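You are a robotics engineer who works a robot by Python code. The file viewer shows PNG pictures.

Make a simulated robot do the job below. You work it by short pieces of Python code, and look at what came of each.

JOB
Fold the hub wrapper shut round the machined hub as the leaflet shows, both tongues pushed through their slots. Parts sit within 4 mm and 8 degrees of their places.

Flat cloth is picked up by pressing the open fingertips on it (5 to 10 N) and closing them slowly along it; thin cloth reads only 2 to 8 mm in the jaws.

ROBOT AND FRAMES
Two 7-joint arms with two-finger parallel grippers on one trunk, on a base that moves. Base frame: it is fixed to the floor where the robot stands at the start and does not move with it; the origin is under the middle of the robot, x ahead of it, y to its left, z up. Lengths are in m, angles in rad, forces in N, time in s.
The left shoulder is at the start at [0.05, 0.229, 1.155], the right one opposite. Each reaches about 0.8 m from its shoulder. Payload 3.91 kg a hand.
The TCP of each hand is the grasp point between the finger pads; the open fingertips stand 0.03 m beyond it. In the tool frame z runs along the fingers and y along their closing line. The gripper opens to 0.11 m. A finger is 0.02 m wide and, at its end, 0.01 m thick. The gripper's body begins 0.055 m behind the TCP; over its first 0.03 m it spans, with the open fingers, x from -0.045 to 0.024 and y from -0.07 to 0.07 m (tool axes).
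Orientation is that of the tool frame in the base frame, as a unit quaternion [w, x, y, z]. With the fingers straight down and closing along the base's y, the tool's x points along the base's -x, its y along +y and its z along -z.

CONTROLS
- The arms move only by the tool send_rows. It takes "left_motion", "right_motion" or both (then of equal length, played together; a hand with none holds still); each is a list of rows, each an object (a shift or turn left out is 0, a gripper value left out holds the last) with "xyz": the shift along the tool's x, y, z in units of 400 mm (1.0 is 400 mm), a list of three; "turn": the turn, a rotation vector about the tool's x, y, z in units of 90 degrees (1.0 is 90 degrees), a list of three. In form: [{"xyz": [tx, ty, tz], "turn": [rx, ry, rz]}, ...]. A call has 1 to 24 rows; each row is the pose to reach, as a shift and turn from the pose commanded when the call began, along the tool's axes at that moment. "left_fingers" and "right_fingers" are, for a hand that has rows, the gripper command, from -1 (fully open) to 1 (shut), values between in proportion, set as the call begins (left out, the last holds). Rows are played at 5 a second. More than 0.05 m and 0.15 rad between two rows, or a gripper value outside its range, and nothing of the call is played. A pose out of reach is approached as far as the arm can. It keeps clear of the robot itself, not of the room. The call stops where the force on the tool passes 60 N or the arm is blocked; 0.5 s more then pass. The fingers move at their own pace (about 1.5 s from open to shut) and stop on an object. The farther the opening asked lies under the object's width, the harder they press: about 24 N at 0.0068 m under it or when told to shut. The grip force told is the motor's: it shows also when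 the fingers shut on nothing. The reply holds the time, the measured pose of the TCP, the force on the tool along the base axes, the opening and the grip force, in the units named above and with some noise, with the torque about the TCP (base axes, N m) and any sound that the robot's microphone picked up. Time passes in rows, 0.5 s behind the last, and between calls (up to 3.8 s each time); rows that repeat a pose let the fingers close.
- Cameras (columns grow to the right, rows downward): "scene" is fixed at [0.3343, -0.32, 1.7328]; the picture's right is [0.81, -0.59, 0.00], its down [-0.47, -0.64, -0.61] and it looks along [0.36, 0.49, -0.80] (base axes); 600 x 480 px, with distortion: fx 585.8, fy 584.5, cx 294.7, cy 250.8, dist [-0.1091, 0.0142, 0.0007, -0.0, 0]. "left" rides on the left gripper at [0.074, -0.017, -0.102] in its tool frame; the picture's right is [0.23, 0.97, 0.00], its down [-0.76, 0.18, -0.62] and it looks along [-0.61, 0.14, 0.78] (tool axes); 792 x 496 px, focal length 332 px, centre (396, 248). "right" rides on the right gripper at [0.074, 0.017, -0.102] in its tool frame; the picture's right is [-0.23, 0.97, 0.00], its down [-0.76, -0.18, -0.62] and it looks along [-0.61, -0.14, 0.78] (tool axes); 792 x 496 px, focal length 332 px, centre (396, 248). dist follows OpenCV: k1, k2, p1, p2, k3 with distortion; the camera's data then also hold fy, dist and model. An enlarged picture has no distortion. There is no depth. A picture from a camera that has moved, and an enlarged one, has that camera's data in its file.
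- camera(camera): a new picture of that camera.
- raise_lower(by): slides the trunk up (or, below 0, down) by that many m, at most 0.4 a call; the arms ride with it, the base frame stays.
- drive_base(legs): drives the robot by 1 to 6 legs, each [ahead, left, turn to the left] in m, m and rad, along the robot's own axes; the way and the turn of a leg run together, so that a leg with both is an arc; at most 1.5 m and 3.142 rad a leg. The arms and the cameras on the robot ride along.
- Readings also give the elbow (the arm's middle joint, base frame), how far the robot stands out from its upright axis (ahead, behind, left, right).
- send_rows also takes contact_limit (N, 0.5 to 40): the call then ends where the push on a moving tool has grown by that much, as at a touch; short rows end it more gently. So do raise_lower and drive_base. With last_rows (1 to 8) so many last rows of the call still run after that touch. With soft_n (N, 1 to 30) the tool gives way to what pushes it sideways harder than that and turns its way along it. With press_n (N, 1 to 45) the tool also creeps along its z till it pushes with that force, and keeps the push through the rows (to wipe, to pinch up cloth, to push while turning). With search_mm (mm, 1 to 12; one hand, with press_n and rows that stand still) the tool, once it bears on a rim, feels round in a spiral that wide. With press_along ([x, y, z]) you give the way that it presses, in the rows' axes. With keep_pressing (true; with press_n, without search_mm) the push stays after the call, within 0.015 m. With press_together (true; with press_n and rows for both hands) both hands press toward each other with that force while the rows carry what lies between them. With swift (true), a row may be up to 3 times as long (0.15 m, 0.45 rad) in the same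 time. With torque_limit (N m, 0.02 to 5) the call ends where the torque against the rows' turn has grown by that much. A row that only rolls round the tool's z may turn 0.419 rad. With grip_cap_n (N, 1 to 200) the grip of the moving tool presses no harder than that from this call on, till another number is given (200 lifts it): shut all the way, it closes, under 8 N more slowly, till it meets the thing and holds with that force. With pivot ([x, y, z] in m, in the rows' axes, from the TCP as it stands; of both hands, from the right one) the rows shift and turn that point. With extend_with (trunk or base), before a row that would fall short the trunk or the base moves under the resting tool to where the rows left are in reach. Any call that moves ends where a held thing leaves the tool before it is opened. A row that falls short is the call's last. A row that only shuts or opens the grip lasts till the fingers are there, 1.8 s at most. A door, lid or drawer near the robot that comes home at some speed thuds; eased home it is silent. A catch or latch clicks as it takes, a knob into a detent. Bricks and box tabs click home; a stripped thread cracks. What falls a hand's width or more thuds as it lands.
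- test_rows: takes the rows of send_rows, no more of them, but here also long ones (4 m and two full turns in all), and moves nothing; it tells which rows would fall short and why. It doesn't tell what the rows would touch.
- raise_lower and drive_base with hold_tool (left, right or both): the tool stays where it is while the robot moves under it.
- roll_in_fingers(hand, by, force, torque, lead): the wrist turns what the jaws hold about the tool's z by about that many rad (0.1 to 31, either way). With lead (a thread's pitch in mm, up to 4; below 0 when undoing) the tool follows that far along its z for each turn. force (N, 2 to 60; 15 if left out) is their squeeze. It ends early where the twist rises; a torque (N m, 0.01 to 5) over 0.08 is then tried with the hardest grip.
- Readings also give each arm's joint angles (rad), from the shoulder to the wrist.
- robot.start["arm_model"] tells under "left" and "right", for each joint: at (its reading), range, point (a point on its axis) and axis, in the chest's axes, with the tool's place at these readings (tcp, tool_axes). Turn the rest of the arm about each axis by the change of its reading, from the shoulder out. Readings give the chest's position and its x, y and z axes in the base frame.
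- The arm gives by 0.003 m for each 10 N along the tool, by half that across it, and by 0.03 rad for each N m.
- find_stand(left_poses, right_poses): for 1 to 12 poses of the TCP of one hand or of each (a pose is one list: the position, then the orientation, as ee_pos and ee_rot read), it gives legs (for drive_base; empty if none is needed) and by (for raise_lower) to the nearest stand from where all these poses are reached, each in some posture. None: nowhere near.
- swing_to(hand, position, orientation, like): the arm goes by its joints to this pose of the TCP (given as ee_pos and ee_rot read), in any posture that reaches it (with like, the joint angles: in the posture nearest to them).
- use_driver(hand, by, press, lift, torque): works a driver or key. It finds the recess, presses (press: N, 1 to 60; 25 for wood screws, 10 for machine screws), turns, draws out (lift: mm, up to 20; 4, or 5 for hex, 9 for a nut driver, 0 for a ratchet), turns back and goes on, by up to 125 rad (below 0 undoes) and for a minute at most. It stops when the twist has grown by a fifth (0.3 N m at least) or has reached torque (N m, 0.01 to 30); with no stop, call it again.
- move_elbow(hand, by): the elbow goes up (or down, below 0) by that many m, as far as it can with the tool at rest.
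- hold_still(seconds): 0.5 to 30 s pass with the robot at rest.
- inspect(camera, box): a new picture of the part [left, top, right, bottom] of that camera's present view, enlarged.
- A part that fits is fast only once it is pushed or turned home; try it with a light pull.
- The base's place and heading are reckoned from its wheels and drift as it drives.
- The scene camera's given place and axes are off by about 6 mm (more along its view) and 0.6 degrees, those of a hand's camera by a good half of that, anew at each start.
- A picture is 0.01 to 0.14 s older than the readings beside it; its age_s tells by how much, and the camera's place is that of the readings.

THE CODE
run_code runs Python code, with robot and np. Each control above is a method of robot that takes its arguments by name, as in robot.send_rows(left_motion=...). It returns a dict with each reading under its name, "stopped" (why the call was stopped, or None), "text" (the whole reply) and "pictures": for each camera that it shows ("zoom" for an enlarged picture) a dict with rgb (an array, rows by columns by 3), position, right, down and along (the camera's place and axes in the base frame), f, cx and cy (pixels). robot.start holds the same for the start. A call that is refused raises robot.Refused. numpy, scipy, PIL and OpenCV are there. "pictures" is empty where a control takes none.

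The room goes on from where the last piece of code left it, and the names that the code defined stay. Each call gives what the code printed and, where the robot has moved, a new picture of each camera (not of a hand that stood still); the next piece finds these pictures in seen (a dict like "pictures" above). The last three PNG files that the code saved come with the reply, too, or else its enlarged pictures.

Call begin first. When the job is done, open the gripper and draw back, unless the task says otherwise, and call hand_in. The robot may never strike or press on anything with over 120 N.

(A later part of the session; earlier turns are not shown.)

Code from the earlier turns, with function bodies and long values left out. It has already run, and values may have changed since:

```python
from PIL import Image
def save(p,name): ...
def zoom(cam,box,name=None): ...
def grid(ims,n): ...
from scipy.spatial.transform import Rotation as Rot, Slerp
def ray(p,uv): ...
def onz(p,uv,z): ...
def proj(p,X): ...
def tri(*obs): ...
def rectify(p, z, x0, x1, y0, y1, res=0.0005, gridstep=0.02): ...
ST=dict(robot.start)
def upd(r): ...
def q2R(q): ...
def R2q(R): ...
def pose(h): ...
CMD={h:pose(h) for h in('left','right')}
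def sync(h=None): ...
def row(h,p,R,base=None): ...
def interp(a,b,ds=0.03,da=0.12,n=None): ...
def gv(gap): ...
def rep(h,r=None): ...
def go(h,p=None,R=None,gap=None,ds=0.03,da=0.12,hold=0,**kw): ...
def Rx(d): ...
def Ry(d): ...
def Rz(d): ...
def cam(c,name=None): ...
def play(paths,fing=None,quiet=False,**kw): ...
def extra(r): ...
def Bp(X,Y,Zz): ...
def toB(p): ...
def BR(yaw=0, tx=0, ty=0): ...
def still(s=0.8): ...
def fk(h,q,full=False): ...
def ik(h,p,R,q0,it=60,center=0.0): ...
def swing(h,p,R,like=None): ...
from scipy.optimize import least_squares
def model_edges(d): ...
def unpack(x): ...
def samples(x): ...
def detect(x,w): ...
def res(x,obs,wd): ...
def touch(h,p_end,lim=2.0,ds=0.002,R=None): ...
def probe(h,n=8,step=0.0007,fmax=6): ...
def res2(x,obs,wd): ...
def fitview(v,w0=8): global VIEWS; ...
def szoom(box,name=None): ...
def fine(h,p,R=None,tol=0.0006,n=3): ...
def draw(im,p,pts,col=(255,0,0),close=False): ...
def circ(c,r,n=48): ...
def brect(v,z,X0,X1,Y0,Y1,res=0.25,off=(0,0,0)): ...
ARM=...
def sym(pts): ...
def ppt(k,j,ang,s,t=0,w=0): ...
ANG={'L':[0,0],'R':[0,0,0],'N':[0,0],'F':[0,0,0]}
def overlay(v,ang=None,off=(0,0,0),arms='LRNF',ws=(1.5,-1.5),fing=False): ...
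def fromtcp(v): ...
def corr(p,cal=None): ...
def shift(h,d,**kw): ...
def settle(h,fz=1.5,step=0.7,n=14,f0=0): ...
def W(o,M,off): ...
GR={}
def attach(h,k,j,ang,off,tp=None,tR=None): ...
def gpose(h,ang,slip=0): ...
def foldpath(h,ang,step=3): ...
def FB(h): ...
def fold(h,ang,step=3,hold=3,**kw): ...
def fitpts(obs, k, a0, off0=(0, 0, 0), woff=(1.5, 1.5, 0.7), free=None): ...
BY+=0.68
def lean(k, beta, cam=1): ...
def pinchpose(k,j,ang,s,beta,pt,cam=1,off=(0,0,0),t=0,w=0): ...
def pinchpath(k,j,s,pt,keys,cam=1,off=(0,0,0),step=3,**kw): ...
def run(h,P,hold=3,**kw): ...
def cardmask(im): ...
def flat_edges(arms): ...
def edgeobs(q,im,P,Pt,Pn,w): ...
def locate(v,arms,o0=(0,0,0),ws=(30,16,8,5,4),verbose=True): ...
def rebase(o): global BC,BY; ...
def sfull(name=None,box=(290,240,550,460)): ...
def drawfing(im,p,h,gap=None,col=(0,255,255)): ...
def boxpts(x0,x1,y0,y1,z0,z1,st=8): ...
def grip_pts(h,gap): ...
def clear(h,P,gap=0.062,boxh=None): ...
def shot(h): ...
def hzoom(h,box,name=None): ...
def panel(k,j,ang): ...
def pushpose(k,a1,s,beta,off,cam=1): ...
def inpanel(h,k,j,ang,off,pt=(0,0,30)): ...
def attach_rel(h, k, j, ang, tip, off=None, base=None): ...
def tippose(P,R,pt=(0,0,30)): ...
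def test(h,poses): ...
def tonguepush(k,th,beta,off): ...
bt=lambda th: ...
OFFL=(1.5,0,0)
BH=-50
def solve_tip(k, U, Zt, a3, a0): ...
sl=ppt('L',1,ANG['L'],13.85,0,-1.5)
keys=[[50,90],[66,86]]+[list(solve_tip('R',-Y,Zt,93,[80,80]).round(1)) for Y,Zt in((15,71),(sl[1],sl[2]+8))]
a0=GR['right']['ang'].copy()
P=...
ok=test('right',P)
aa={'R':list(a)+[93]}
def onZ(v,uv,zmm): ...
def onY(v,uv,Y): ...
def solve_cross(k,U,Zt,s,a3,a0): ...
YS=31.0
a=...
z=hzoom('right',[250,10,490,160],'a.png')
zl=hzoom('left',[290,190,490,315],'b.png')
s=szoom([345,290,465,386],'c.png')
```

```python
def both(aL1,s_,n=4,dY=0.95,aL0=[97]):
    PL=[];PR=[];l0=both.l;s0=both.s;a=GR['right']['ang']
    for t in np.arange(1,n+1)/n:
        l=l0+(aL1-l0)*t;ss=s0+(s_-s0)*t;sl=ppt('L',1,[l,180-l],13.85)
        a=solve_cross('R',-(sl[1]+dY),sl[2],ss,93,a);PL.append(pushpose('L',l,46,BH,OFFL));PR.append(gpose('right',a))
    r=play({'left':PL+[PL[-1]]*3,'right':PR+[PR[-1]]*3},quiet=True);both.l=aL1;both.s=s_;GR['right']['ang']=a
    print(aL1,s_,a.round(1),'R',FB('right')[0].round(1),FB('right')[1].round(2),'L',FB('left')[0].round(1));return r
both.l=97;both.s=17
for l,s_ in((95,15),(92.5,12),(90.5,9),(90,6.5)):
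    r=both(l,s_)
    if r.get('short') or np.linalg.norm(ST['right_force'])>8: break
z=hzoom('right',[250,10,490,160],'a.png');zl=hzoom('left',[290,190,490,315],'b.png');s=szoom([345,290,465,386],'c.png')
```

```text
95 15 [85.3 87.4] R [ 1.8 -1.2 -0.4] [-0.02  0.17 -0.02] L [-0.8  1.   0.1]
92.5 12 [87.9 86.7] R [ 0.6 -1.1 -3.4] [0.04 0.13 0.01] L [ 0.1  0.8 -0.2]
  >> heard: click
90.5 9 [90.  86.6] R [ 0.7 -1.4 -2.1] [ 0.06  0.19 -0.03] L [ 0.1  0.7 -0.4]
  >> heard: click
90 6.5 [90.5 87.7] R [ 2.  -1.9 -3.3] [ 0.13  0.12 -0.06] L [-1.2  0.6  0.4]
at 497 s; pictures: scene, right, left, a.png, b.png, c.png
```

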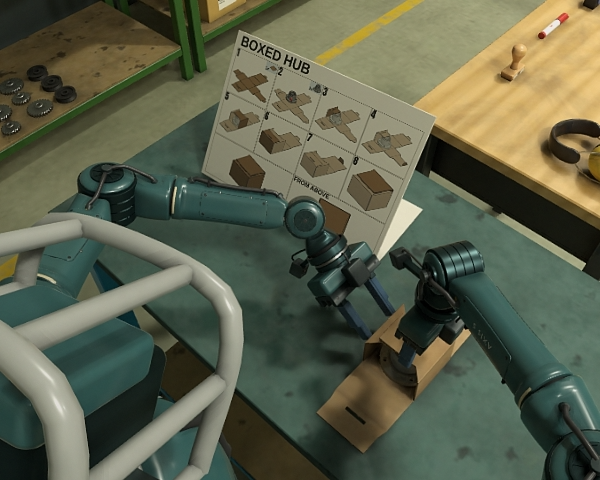

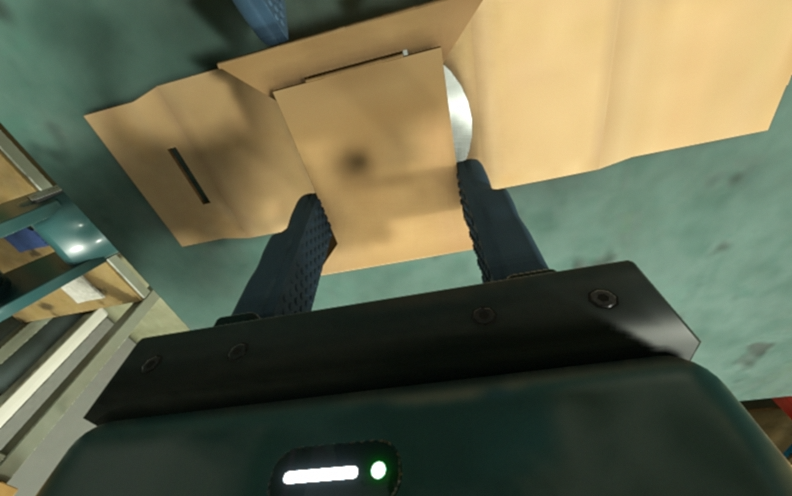

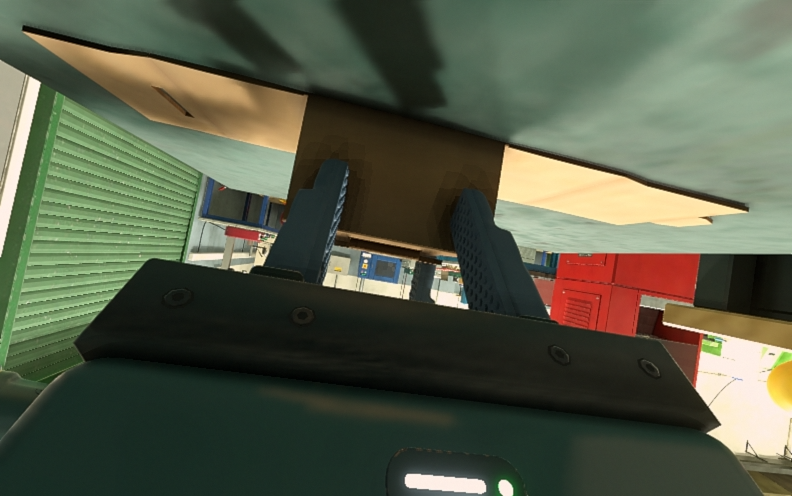

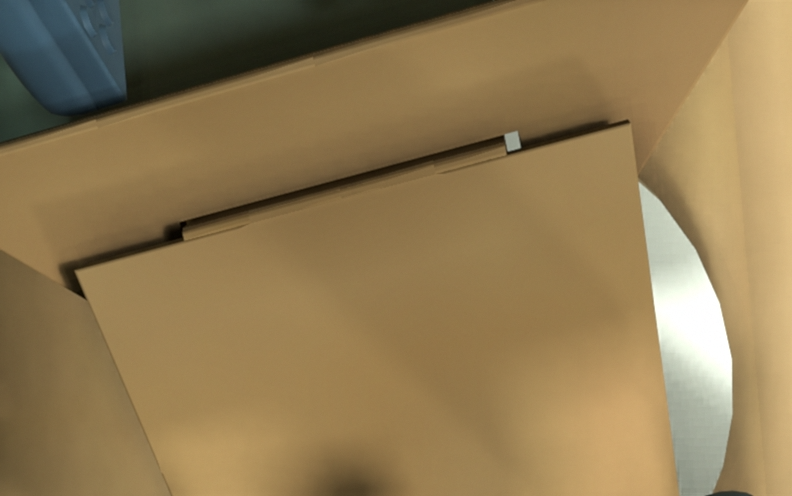

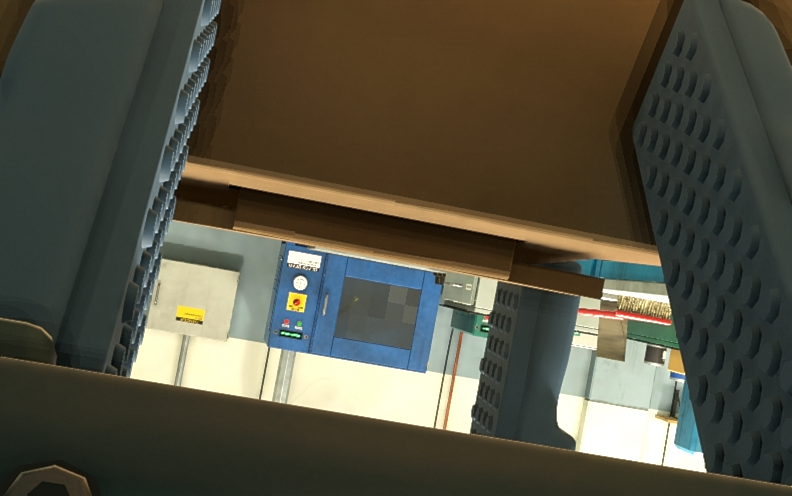

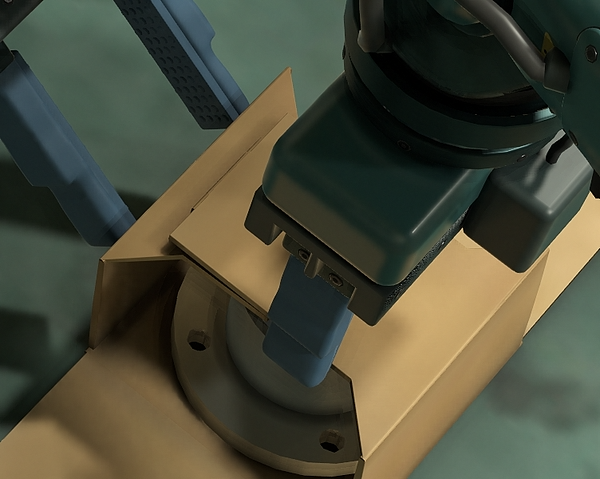

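```python
GR['right']['t']=GR['right']['t']+np.array([0,0,0.0006])
for l,s_ in((90,4.5),(90,3.0),(90,2.0)):
    r=both(l,s_,n=3)
    if r.get('short') or np.linalg.norm(ST['right_force'])>8: break
z=hzoom('right',[250,10,490,160],'a.png');zl=hzoom('left',[290,190,490,315],'b.png');s=szoom([345,290,465,386],'c.png')
```

```text
90 4.5 [90.6 88.9] R [ 0.9 -0.4 -1. ] [ 0.09  0.21 -0.03] L [ 0.8  2.2 -1.3]
90 3.0 [90.5 89.9] R [-0.4  1.1 -0.2] [0.26 0.12 0.13] L [ 0.3  2.  -1.2]
90 2.0 [90.5 90.6] R [-1.9  0.6  1.7] [0.16 0.19 0.08] L [-0.   0.5  0.4]
at 501 s; pictures: scene, a.png, b.png, c.png
```

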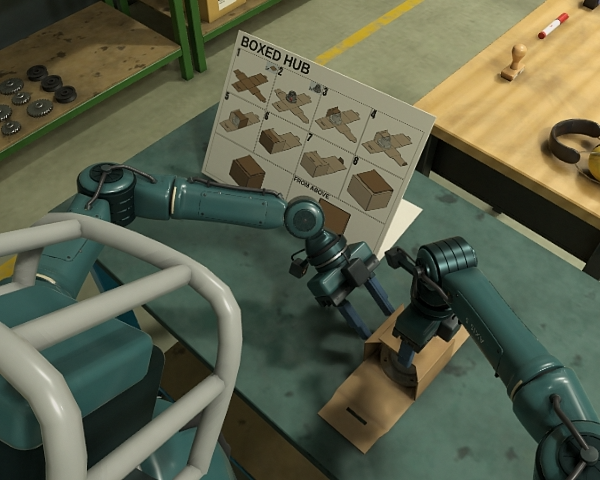

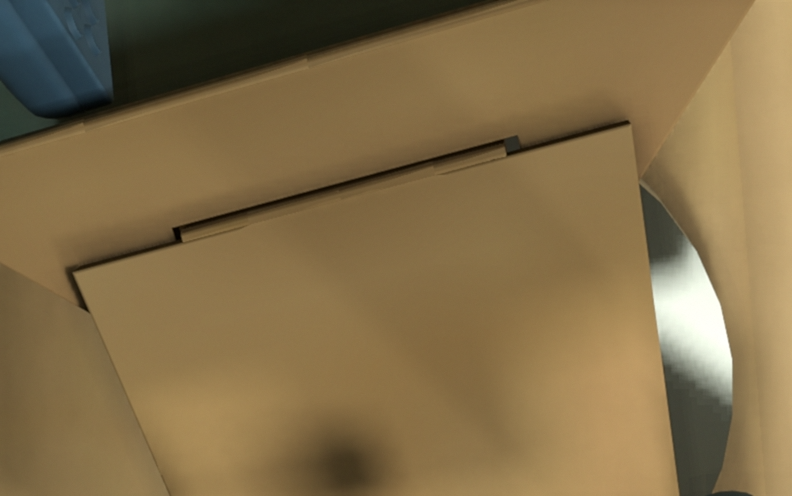

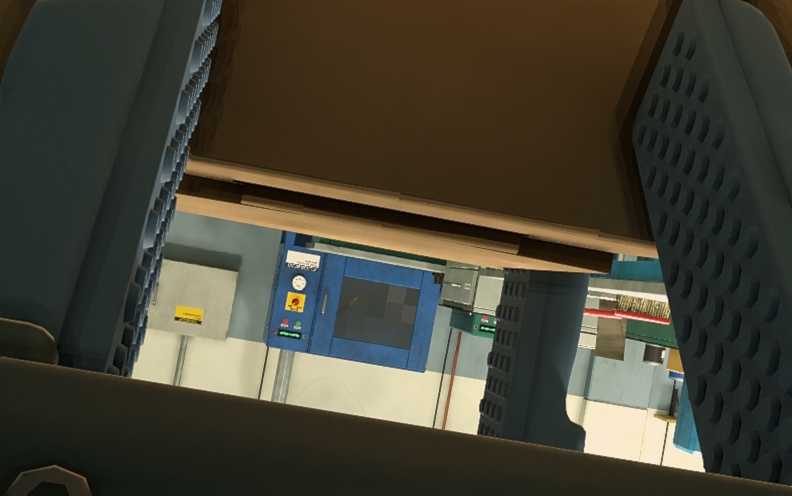

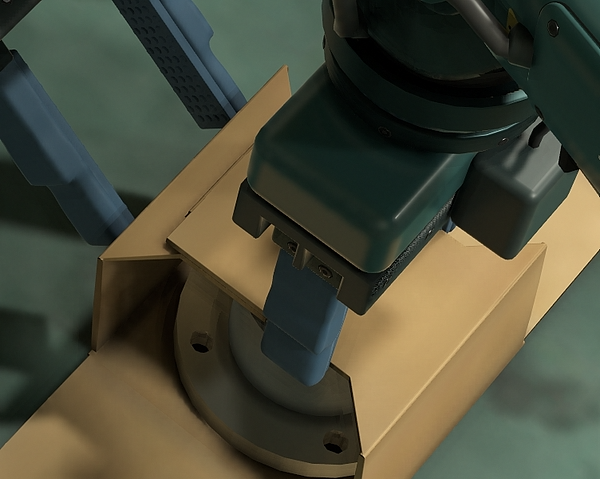

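```python
go('right',gap=0.085,hold=5)
shift('right',[0,0,40],ds=0.008);s1=szoom([345,290,465,386]);zl1=hzoom('left',[290,190,490,315])
shift('left',[0,20,0],ds=0.003);still()
shift('right',[-30,-130,60],ds=0.02)
s=szoom([350,285,470,405]);zl=hzoom('left',[290,190,490,315])
S=sfull();o=locate(S,'NF');rebase(o)
Image.fromarray(grid([s['rgb'],overlay(s,{'L':[90,90],'R':[90,90,90]},arms='LR',ws=(-1.5,))],2)).save('a.png');Image.fromarray(grid([zl1['rgb'],zl['rgb']],1)).save('b.png')
```

```text
right t 503.4 p [ 0.7449 -0.0803  0.9488] err mm [ 0.2 -1.9  0.3] deg [ 0.4  0.1 -0. ] F [0.0, 0.1, 0.2] M [-0.04, -0.02, 0.0] gap 0.0846 grip 0.0 stop None
right t 504.9 p [ 0.7453 -0.0813  0.9895] err mm [ 0.6 -2.9  1. ] deg [ 0.4  0.1 -0. ] F [0.2, -0.1, 0.7] M [0.0, 0.0, -0.03] gap 0.0846 grip 0.0 stop None
left t 506.8 p [0.7216 0.0342 0.919 ] err mm [-1.5  1.2 -0.1] deg [0.1 0.1 0.4] F [0.5, -0.1, 0.2] M [0.03, 0.0, 0.01] gap 0.05 grip 0.1 stop None
right t 509.6 p [ 0.7399 -0.214   1.0473] err mm [-0.7 -2.2 -1.2] deg [-0.1  0.4 -0. ] F [-0.8, 0.8, -0.4] M [0.01, 0.02, 0.01] gap 0.0846 grip 0.0 stop None
locate scene [ 0.04 -3.24  0.18] res 0.09 n 127 of 154
box at [ 0.7421 -0.0704  0.86  ] 11.39
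at 510 s; pictures: scene, right, left, a.png, b.png
```

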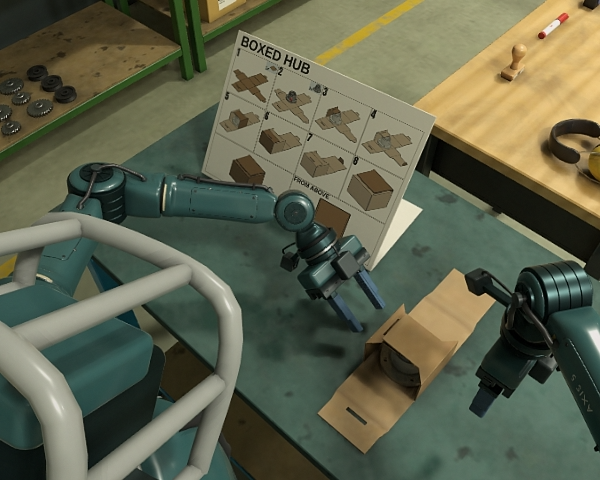

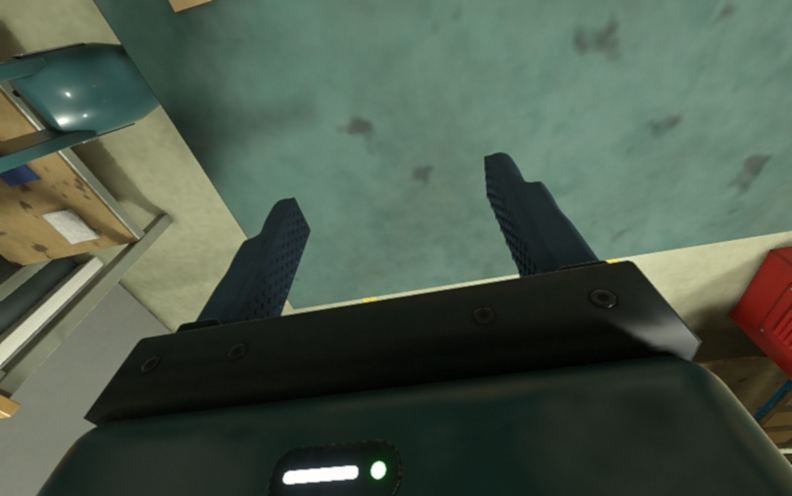

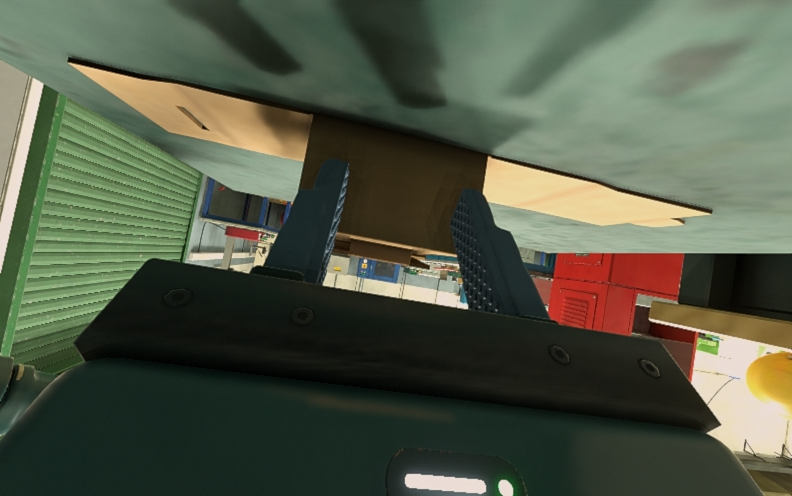

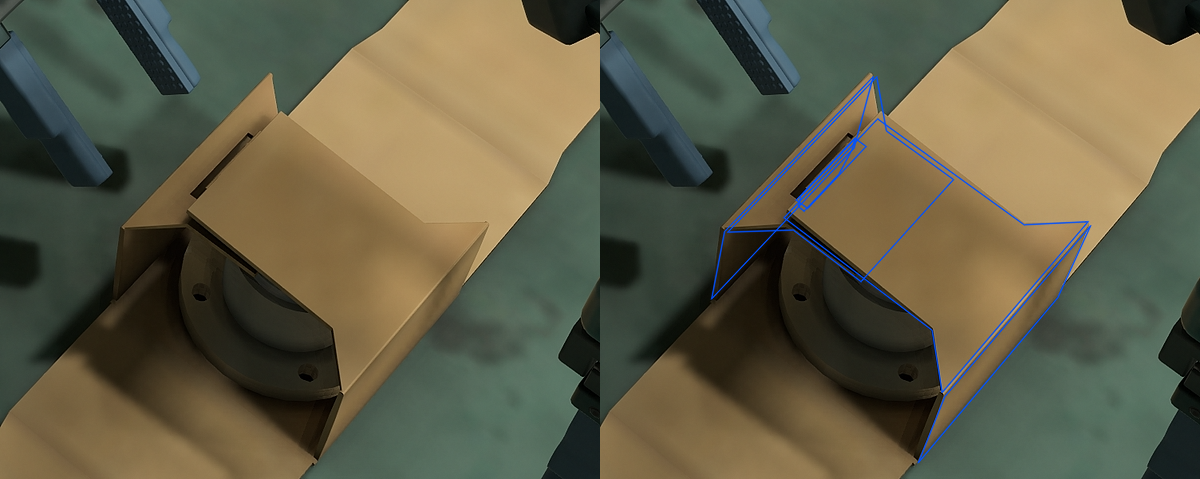

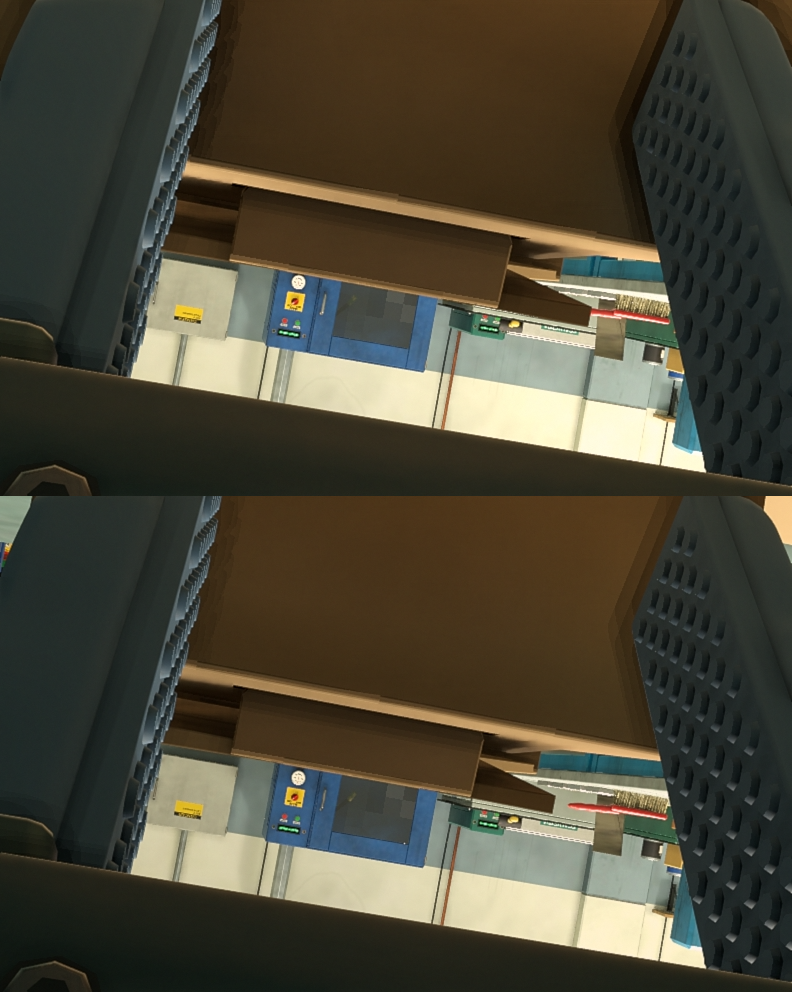

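```python
RP=lean('R',-10,-1)
g=tippose((0.5,27,80),RP)
P=interp(CMD['right'],(g[0]+[0,0,0.03],g[1]),0.02)+interp((g[0]+[0,0,0.03],g[1]),g,0.008)
run('right',P,fing={'right':gv(0.012)})
for i in range(16):
    shift('right',[0,0,-1.5],hold=2,quiet=True);F=FB('right')[0];print(toB(pose('right')[0]+pose('right')[1][:,2]*0.03).round(1),F.round(1))
    if F[2]>7: break
zl1=hzoom('left',[290,190,490,315])
shift('right',[0,0,15],ds=0.002,hold=3);zl=hzoom('left',[290,190,490,315])
Image.fromarray(grid([zl1['rgb'],zl['rgb']],1)).save('b.png')
```

```text
right [  1.   19.5 108.2] err [ 0.5 -2.3 -1.3] F [-0.6 -0.1  0. ] M [-0.01  0.02  0.02] gap 0.0123 0.0
[ 0.5 26.  77.2] [ 0.2  0.3 -0.2]
[ 0.6 25.6 77.6] [ 0.2 -0.2  1. ]
[-0.4 26.3 74.9] [1.1 0.4 0.2]
[-0.7 24.9 73.4] [ 0.2 -0.6  0.9]
[ 1.2 25.7 72.5] [0.6 0.4 0.3]
[-0.9 25.9 70.8] [ 0.4 -0.3  0.5]
  >> heard: click
[-0.6 25.6 70.5] [-0.2  1.1  1.7]
[-0.2 24.7 67.9] [-1.   1.2  1.5]
[ 0.2 26.1 66.3] [-0.4  1.3  1.8]
[ 0.5 26.8 67.4] [-0.5  1.5  3.4]
[ 0.5 27.1 66.9] [0.7 3.2 5. ]
[-0.3 26.  64.1] [-0.5  2.6  7.5]
right t 523.5 p [ 0.7383 -0.0517  0.9664] err mm [ 0.1 -2.8 -0.1] deg [ 0.   0.2 -0.1] F [-0.2, -0.8, -0.3] M [-0.01, -0.01, 0.0] gap 0.0123 grip 0.0 stop None
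at 524 s; pictures: scene, right, b.png
```

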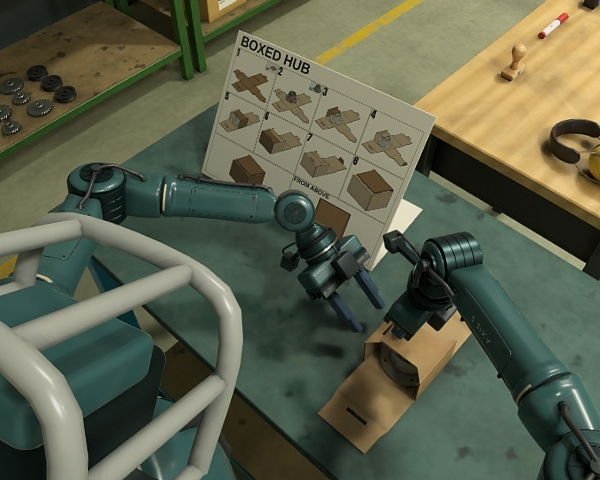

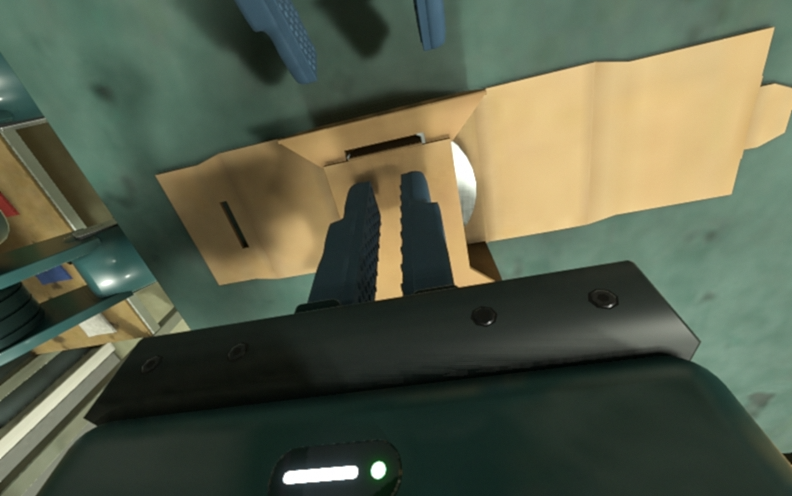

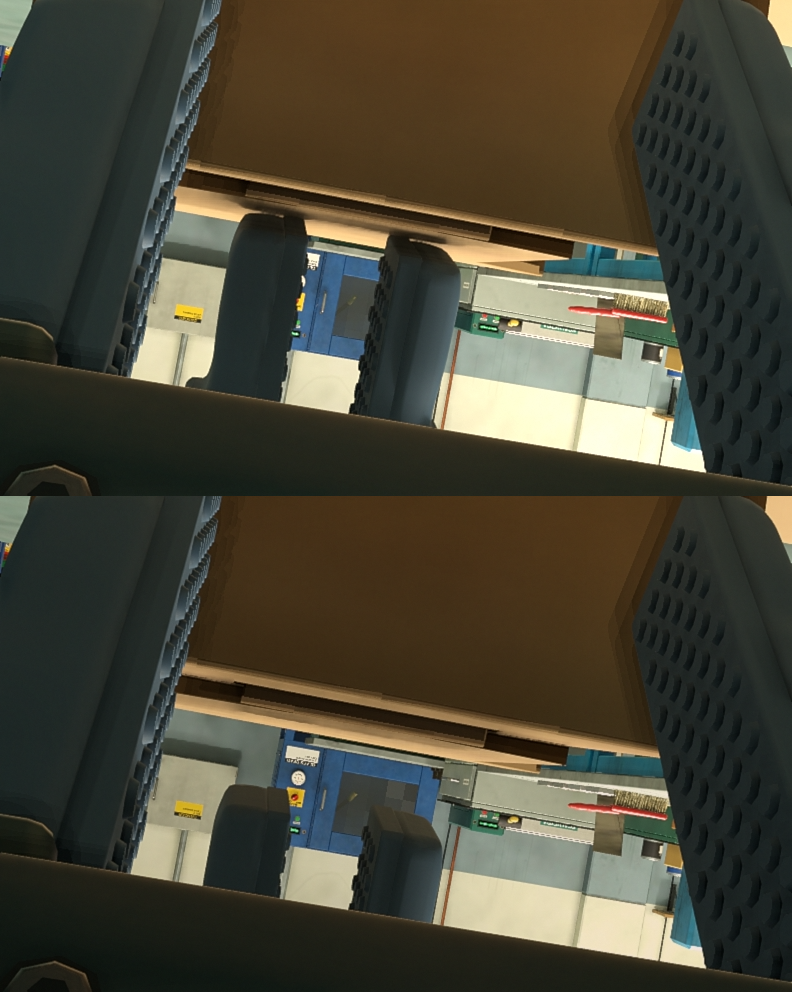

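```python
ANG['L']=[89,89];ANG['R']=[89.5,89.5,90]
shift('left',[0,30,40],ds=0.012,quiet=True);go('left',Bp(-80,300,170),lean('L',-20),ds=0.025,quiet=True)
shift('right',[0,0,15],ds=0.008,quiet=True,gap=0.085)
g=tippose((0.5,9,75),BR(-90));run('right',interp(CMD['right'],g,0.008,0.06))
z=hzoom('right',[200,20,620,283]);o=locate(z,'NF',ws=(12,8,5,4));print(toB(z['tp']))
Image.fromarray(overlay(z,off=o,ws=(-1.5,),arms='LR',fing=True)).save('a.png')
```

```text
right [  2.8   6.1 105.8] err [ 2.3 -2.9  0.8] F [ 0.4  1.1 -1.3] M [ 0.02  0.02 -0.01] gap 0.085 0.0
locate right [ 1.36  0.3  -0.08] res 0.17 n 27 of 154
[  2.7921   6.0645 105.8   ]
at 529 s; pictures: scene, right, left, a.png
```

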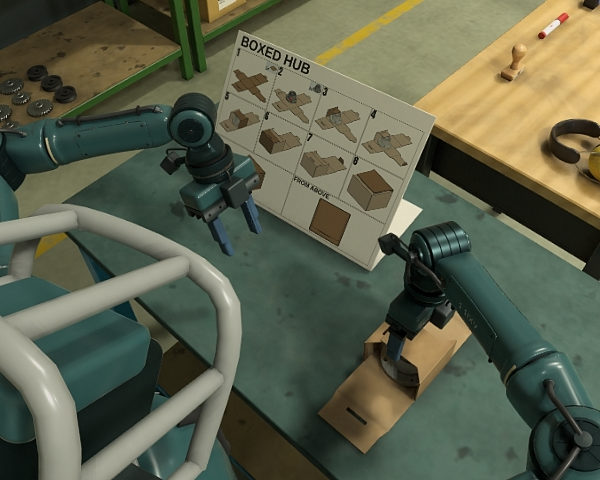

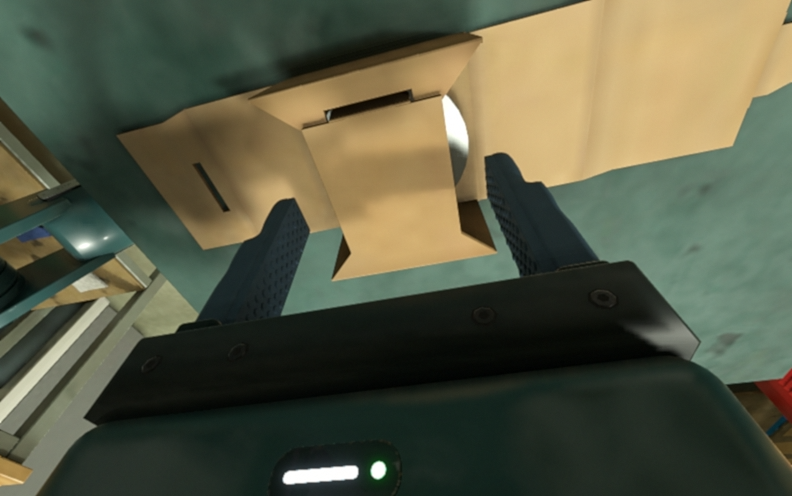

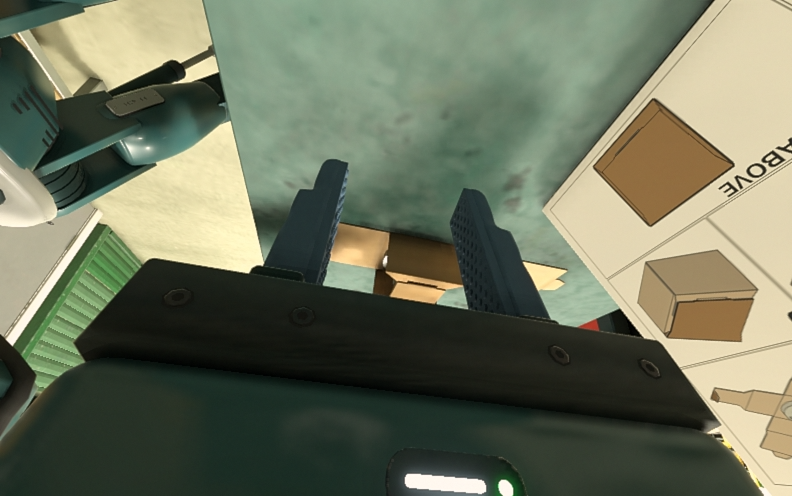

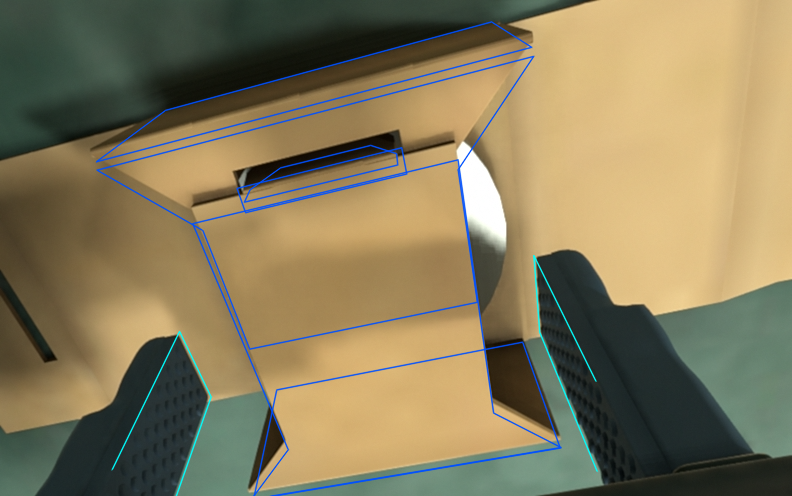

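```python
shift('right',[-0.8,3,-18.3],ds=0.004,hold=2);print(toB(pose('right')[0]))
go('right',gap=0.0,hold=8,grip_cap_n=14)
s=szoom([350,285,470,405],'a.png')
def turnpath(h,c0,c1,deg,step=2.5):
    p0,R0=CMD[h];n=int(np.ceil(max(abs(deg)/step,np.linalg.norm(c1-c0)/0.003)))
    return [(c0+(c1-c0)*t+Rz(deg*t)@(p0-c0),Rz(deg*t)@R0) for t in np.arange(1,n+1)/n]
cc=Bp(0.5,1.5,0);P=turnpath('right',cc,cc+Rz(BY)@np.array([-0.02,0,0]),-90)
if test('right',P) and 0.058<ST['right_finger_gap']<0.065:
    for i in range(0,len(P),12):
        r=run('right',P[i:i+12],hold=2)
        if r.get('short') or np.linalg.norm(ST['right_force'])>10: break
S=sfull('b.png')
```

```text
right t 530.7 p [ 0.7392 -0.0618  0.9476] err mm [-0.2 -3.1  0.9] deg [ 0.1  0.2 -0.1] F [0.5, -0.7, -0.4] M [0.02, 0.01, 0.02] gap 0.085 grip 0.0 stop None
[-1.1065  8.9922 87.6   ]
right t 533.7 p [ 0.7397 -0.0621  0.9479] err mm [ 0.3 -3.4  1.2] deg [ 0.1  0.2 -0.1] F [-0.7, 0.0, 0.6] M [-0.01, -0.01, -0.03] gap 0.0614 grip 13.5 stop None
test(18 rows): every row is in reach
right [-1.4  8.  87.3] err [ 0.2 -3.   0.6] F [ 0.5 -0.   0.4] M [ 0.01 -0.01  0.26] gap 0.0614 13.3
right [-5.4  5.3 87.2] err [-1.3 -2.2  0.5] F [-0.5 -1.8  5.9] M [0.04 0.04 0.35] gap 0.0614 13.7
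right [-9.5 -0.1 87.1] err [-0.5 -2.4  0.4] F [ 0.7 -1.1  0.7] M [ 0.   -0.03  0.21] gap 0.0614 14.2
at 542 s; pictures: scene, right, a.png, b.png
```

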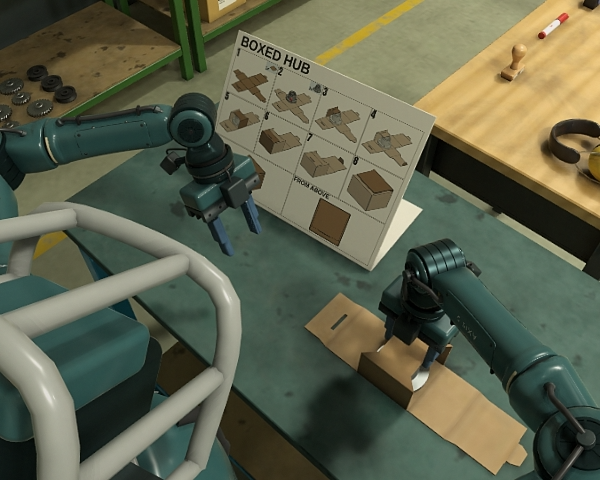

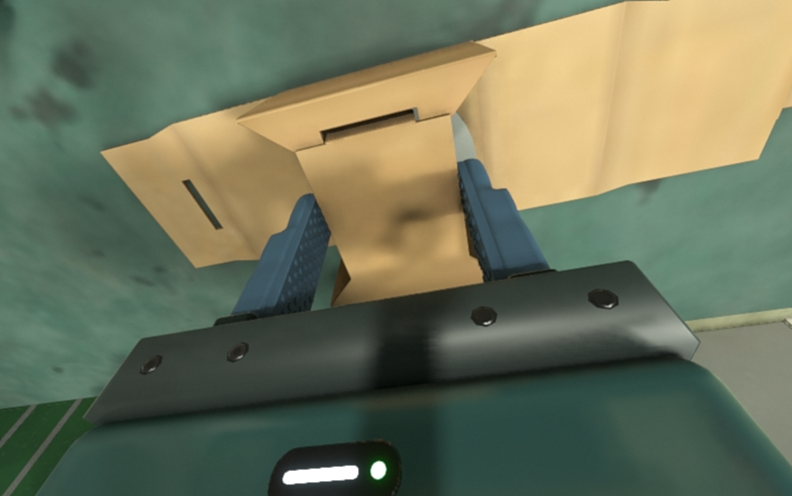

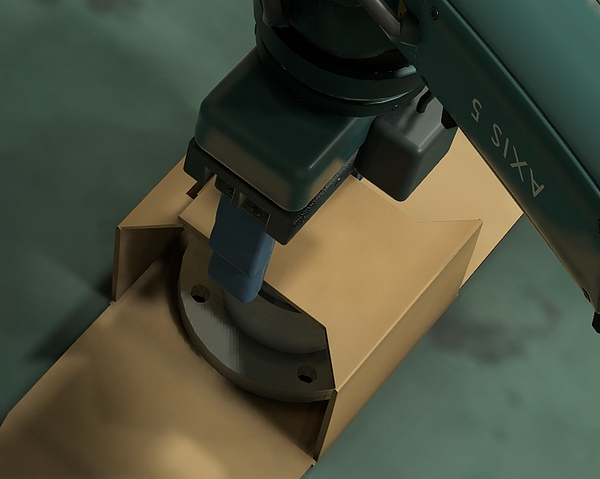

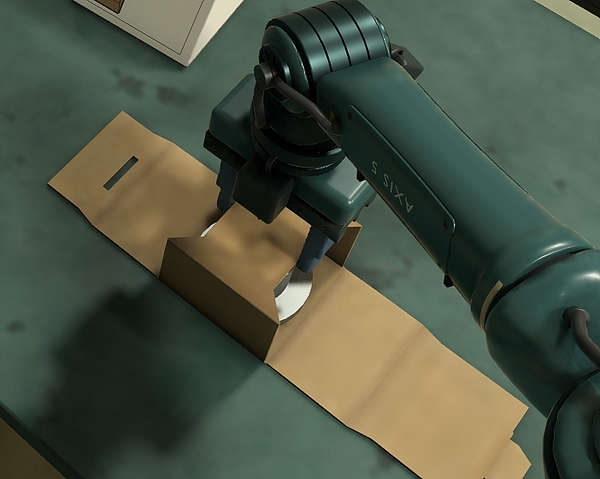

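```python
go('right',gap=0.085,hold=5)
go('right',CMD['right'][0]+[0,0,0.05],ds=0.01,quiet=True)
BC=Bp(-20,0,0);BY-=90
def WD(a,l,u): return Rz(BY+90)@np.array([a,l,u])/1000   # ahead, left, up as the robot sees it
go('right',CMD['right'][0]+WD(-30,-260,60),ds=0.025)
S=szoom([285,255,560,478]);o=locate(S,'NF');rebase(o)
s=szoom([335,300,455,410]);Image.fromarray(overlay(S,ws=(1.5,),arms='NF')).save('b.png');Image.fromarray(grid([s['rgb'],overlay(s,{'L':[90,90],'R':[90,90,90]},arms='LR',ws=(-1.5,))],2)).save('a.png')
```

```text
right t 544.2 p [ 0.7324 -0.0725  0.948 ] err mm [-0.4 -2.6  1.3] deg [ 0.1  0.  -0.4] F [-0.4, -0.4, 0.4] M [0.0, 0.04, 0.03] gap 0.0856 grip 0.0 stop None
right t 548.5 p [ 0.7527 -0.3321  1.0555] err mm [-2.  -1.4 -1.2] deg [ 0.1  0.  -0.3] F [-0.8, -0.2, -0.2] M [-0.01, -0.02, 0.0] gap 0.0856 grip 0.2 stop None
locate scene [0.95 1.34 0.46] res 0.15 n 153 of 154
box at [ 0.724 -0.075  0.86 ] -78.15
at 548 s; pictures: scene, right, b.png, a.png
```

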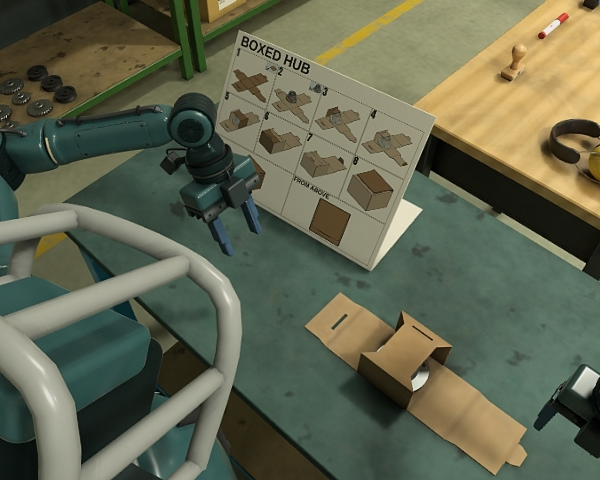

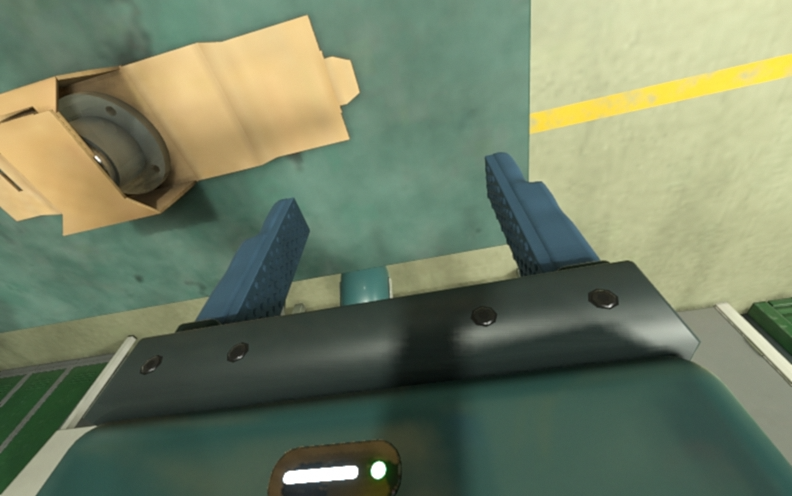

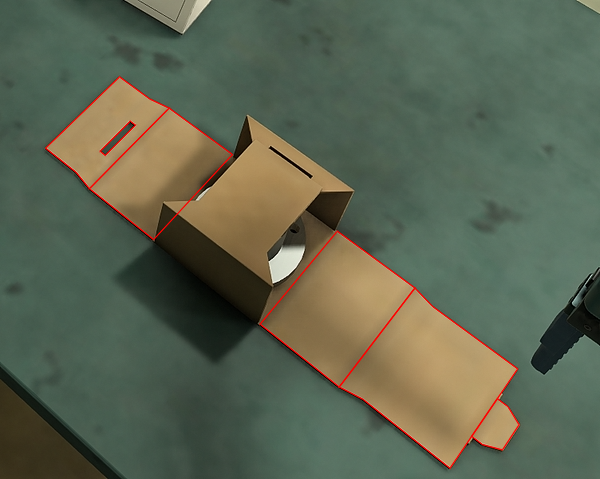

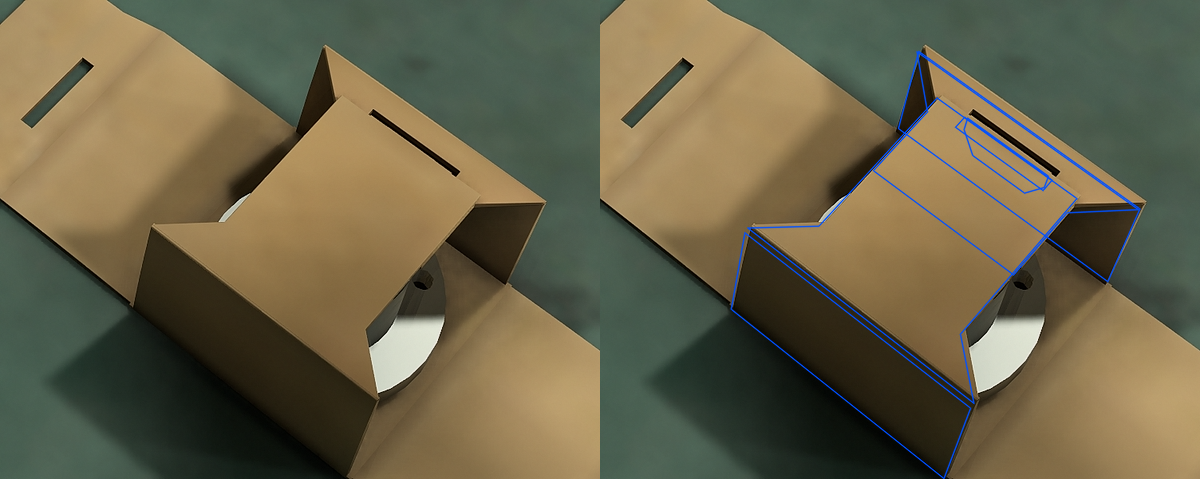

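```python
ANG['L']=[88,90];ANG['R']=[91.5,88,90]
print(Rot.from_matrix(lean('N',-20).T@CMD['left'][1]).as_rotvec())
g=pinchpose('N',1,[0,0],40,0,(0,0,42));up=(g[0]+[0,0,0.08],g[1])
P=interp(CMD['left'],up,0.02,0.1)+interp(up,g,0.01)
run('left',P,fing={'left':-1},grip_cap_n=200)
z=hzoom('left',[220,70,600,308]);o=locate(z,'N',ws=(16,8,5,4));print(inpanel('left','N',1,[0,0],o),ST['left_joint angles'])
Image.fromarray(overlay(z,off=o,arms='N',ws=(1.5,),fing=True)).save('a.png')
```

```text
[ 0.0027 -0.      0.0075]
left [-156.     0.9   44.4] err [0.6 0.9 0.9] F [ 0.6  0.5 -0.1] M [ 0.01 -0.01 -0.02] gap 0.1101 0.1
locate left [-0.2   2.37  0.16] res 1.24 n 32 of 74
[39.1  1.2 12.9] [1.515, 0.545, -1.719, 1.625, 1.517, -1.398, -0.449]
at 553 s; pictures: scene, left, a.png
```

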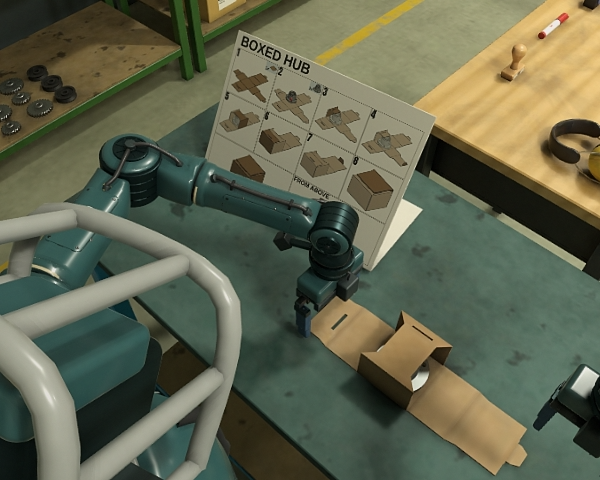

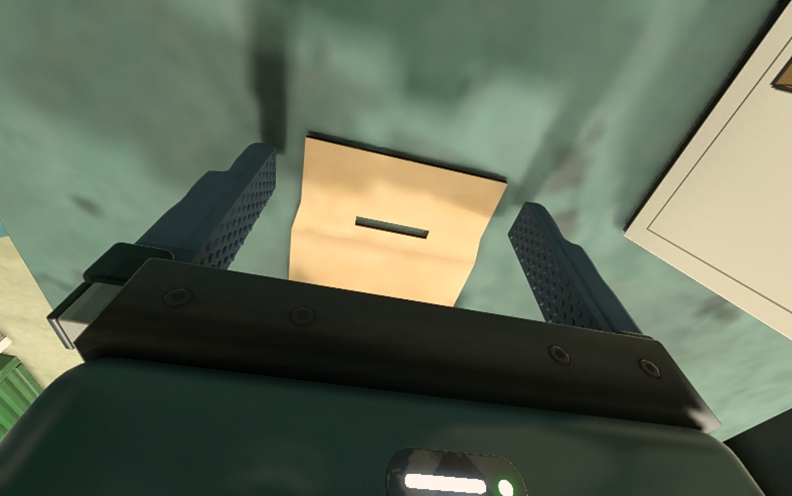

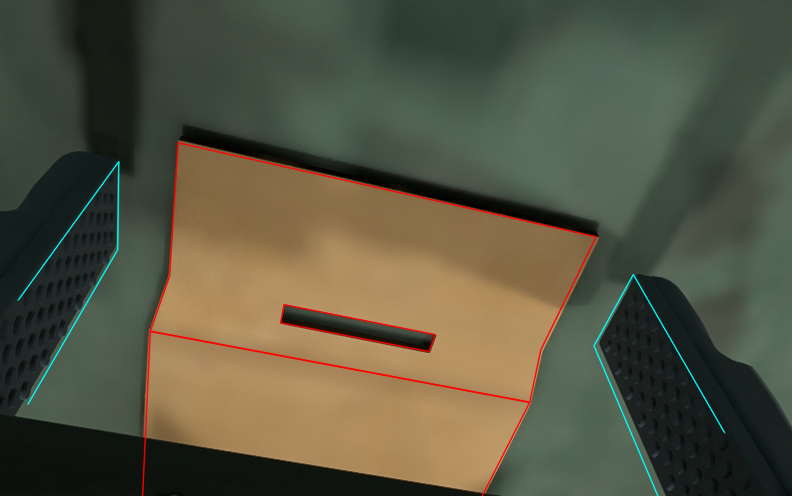

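```python
shift('left',[-1,1.2,-11],ds=0.004,hold=2,quiet=True);settle('left',1.0)
go('left',gap=0.0,hold=8,grip_cap_n=18)
z=hzoom('left',[220,70,600,308]);o=locate(z,'N',o,ws=(16,8,5,4));tip=inpanel('left','N',1,[0,0],o);print(tip)
if 0.09<ST['left_finger_gap']<0.097:
    attach_rel('left','N',1,[0,0],[tip[0],0,-1.5])
    P=foldpath('left',[3,37]);clear('left',P,0.094,boxh=66);ok=test('left',P)
    for a in([1.5,4],[3,20],[3,37]):
        r=fold('left',a,2.5)
        if r.get('short'): break
z=hzoom('left',[220,70,600,308]);Image.fromarray(overlay(z,{'N':a},off=o,arms='N',ws=(1.5,),fing=True)).save('a.png');s=szoom([295,270,455,398],'b.png')
```

```text
settle 6 [-158.4982   -0.5295   30.1   ] [0.2, 0.8, 2.8]
left t 561.1 p [0.6905 0.0799 0.8901] err mm [-2.3  0.4  2.5] deg [0.  0.  0.2] F [-0.1, 0.3, 3.2] M [0.03, 0.02, 0.03] gap 0.0939 grip 16.1 stop None
locate left [-2.16  0.4   0.44] res 0.12 n 25 of 74
[39.7  0.1 -1.4]
TCP in panel [39.7 -0.  28.5]
off [-1.3  1.2 -2.4]
clear (table,hub) {'fing': (2, 40), 'body': (66, 7), 'cam': (123, 104), 'wrist': (123, 57)}
test(14 rows): every row is in reach
left [1.5, 4] err [-0.9 -1.8  1.6] F [ 0.  -1.2  0.3] M [-0.1  -0.01  0.01] gap 0.0939 16.3
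left [3, 20] err [-1.1 -2.2  1.5] F [-0.1 -0.1  0.8] M [-0.09 -0.12 -0.01] gap 0.0939 16.3
left [3, 37] err [-1.  -0.9 -0.2] F [-0.9 -0.4  1.6] M [-0.03 -0.13 -0.26] gap 0.0939 16.1
at 567 s; pictures: scene, left, a.png, b.png
```

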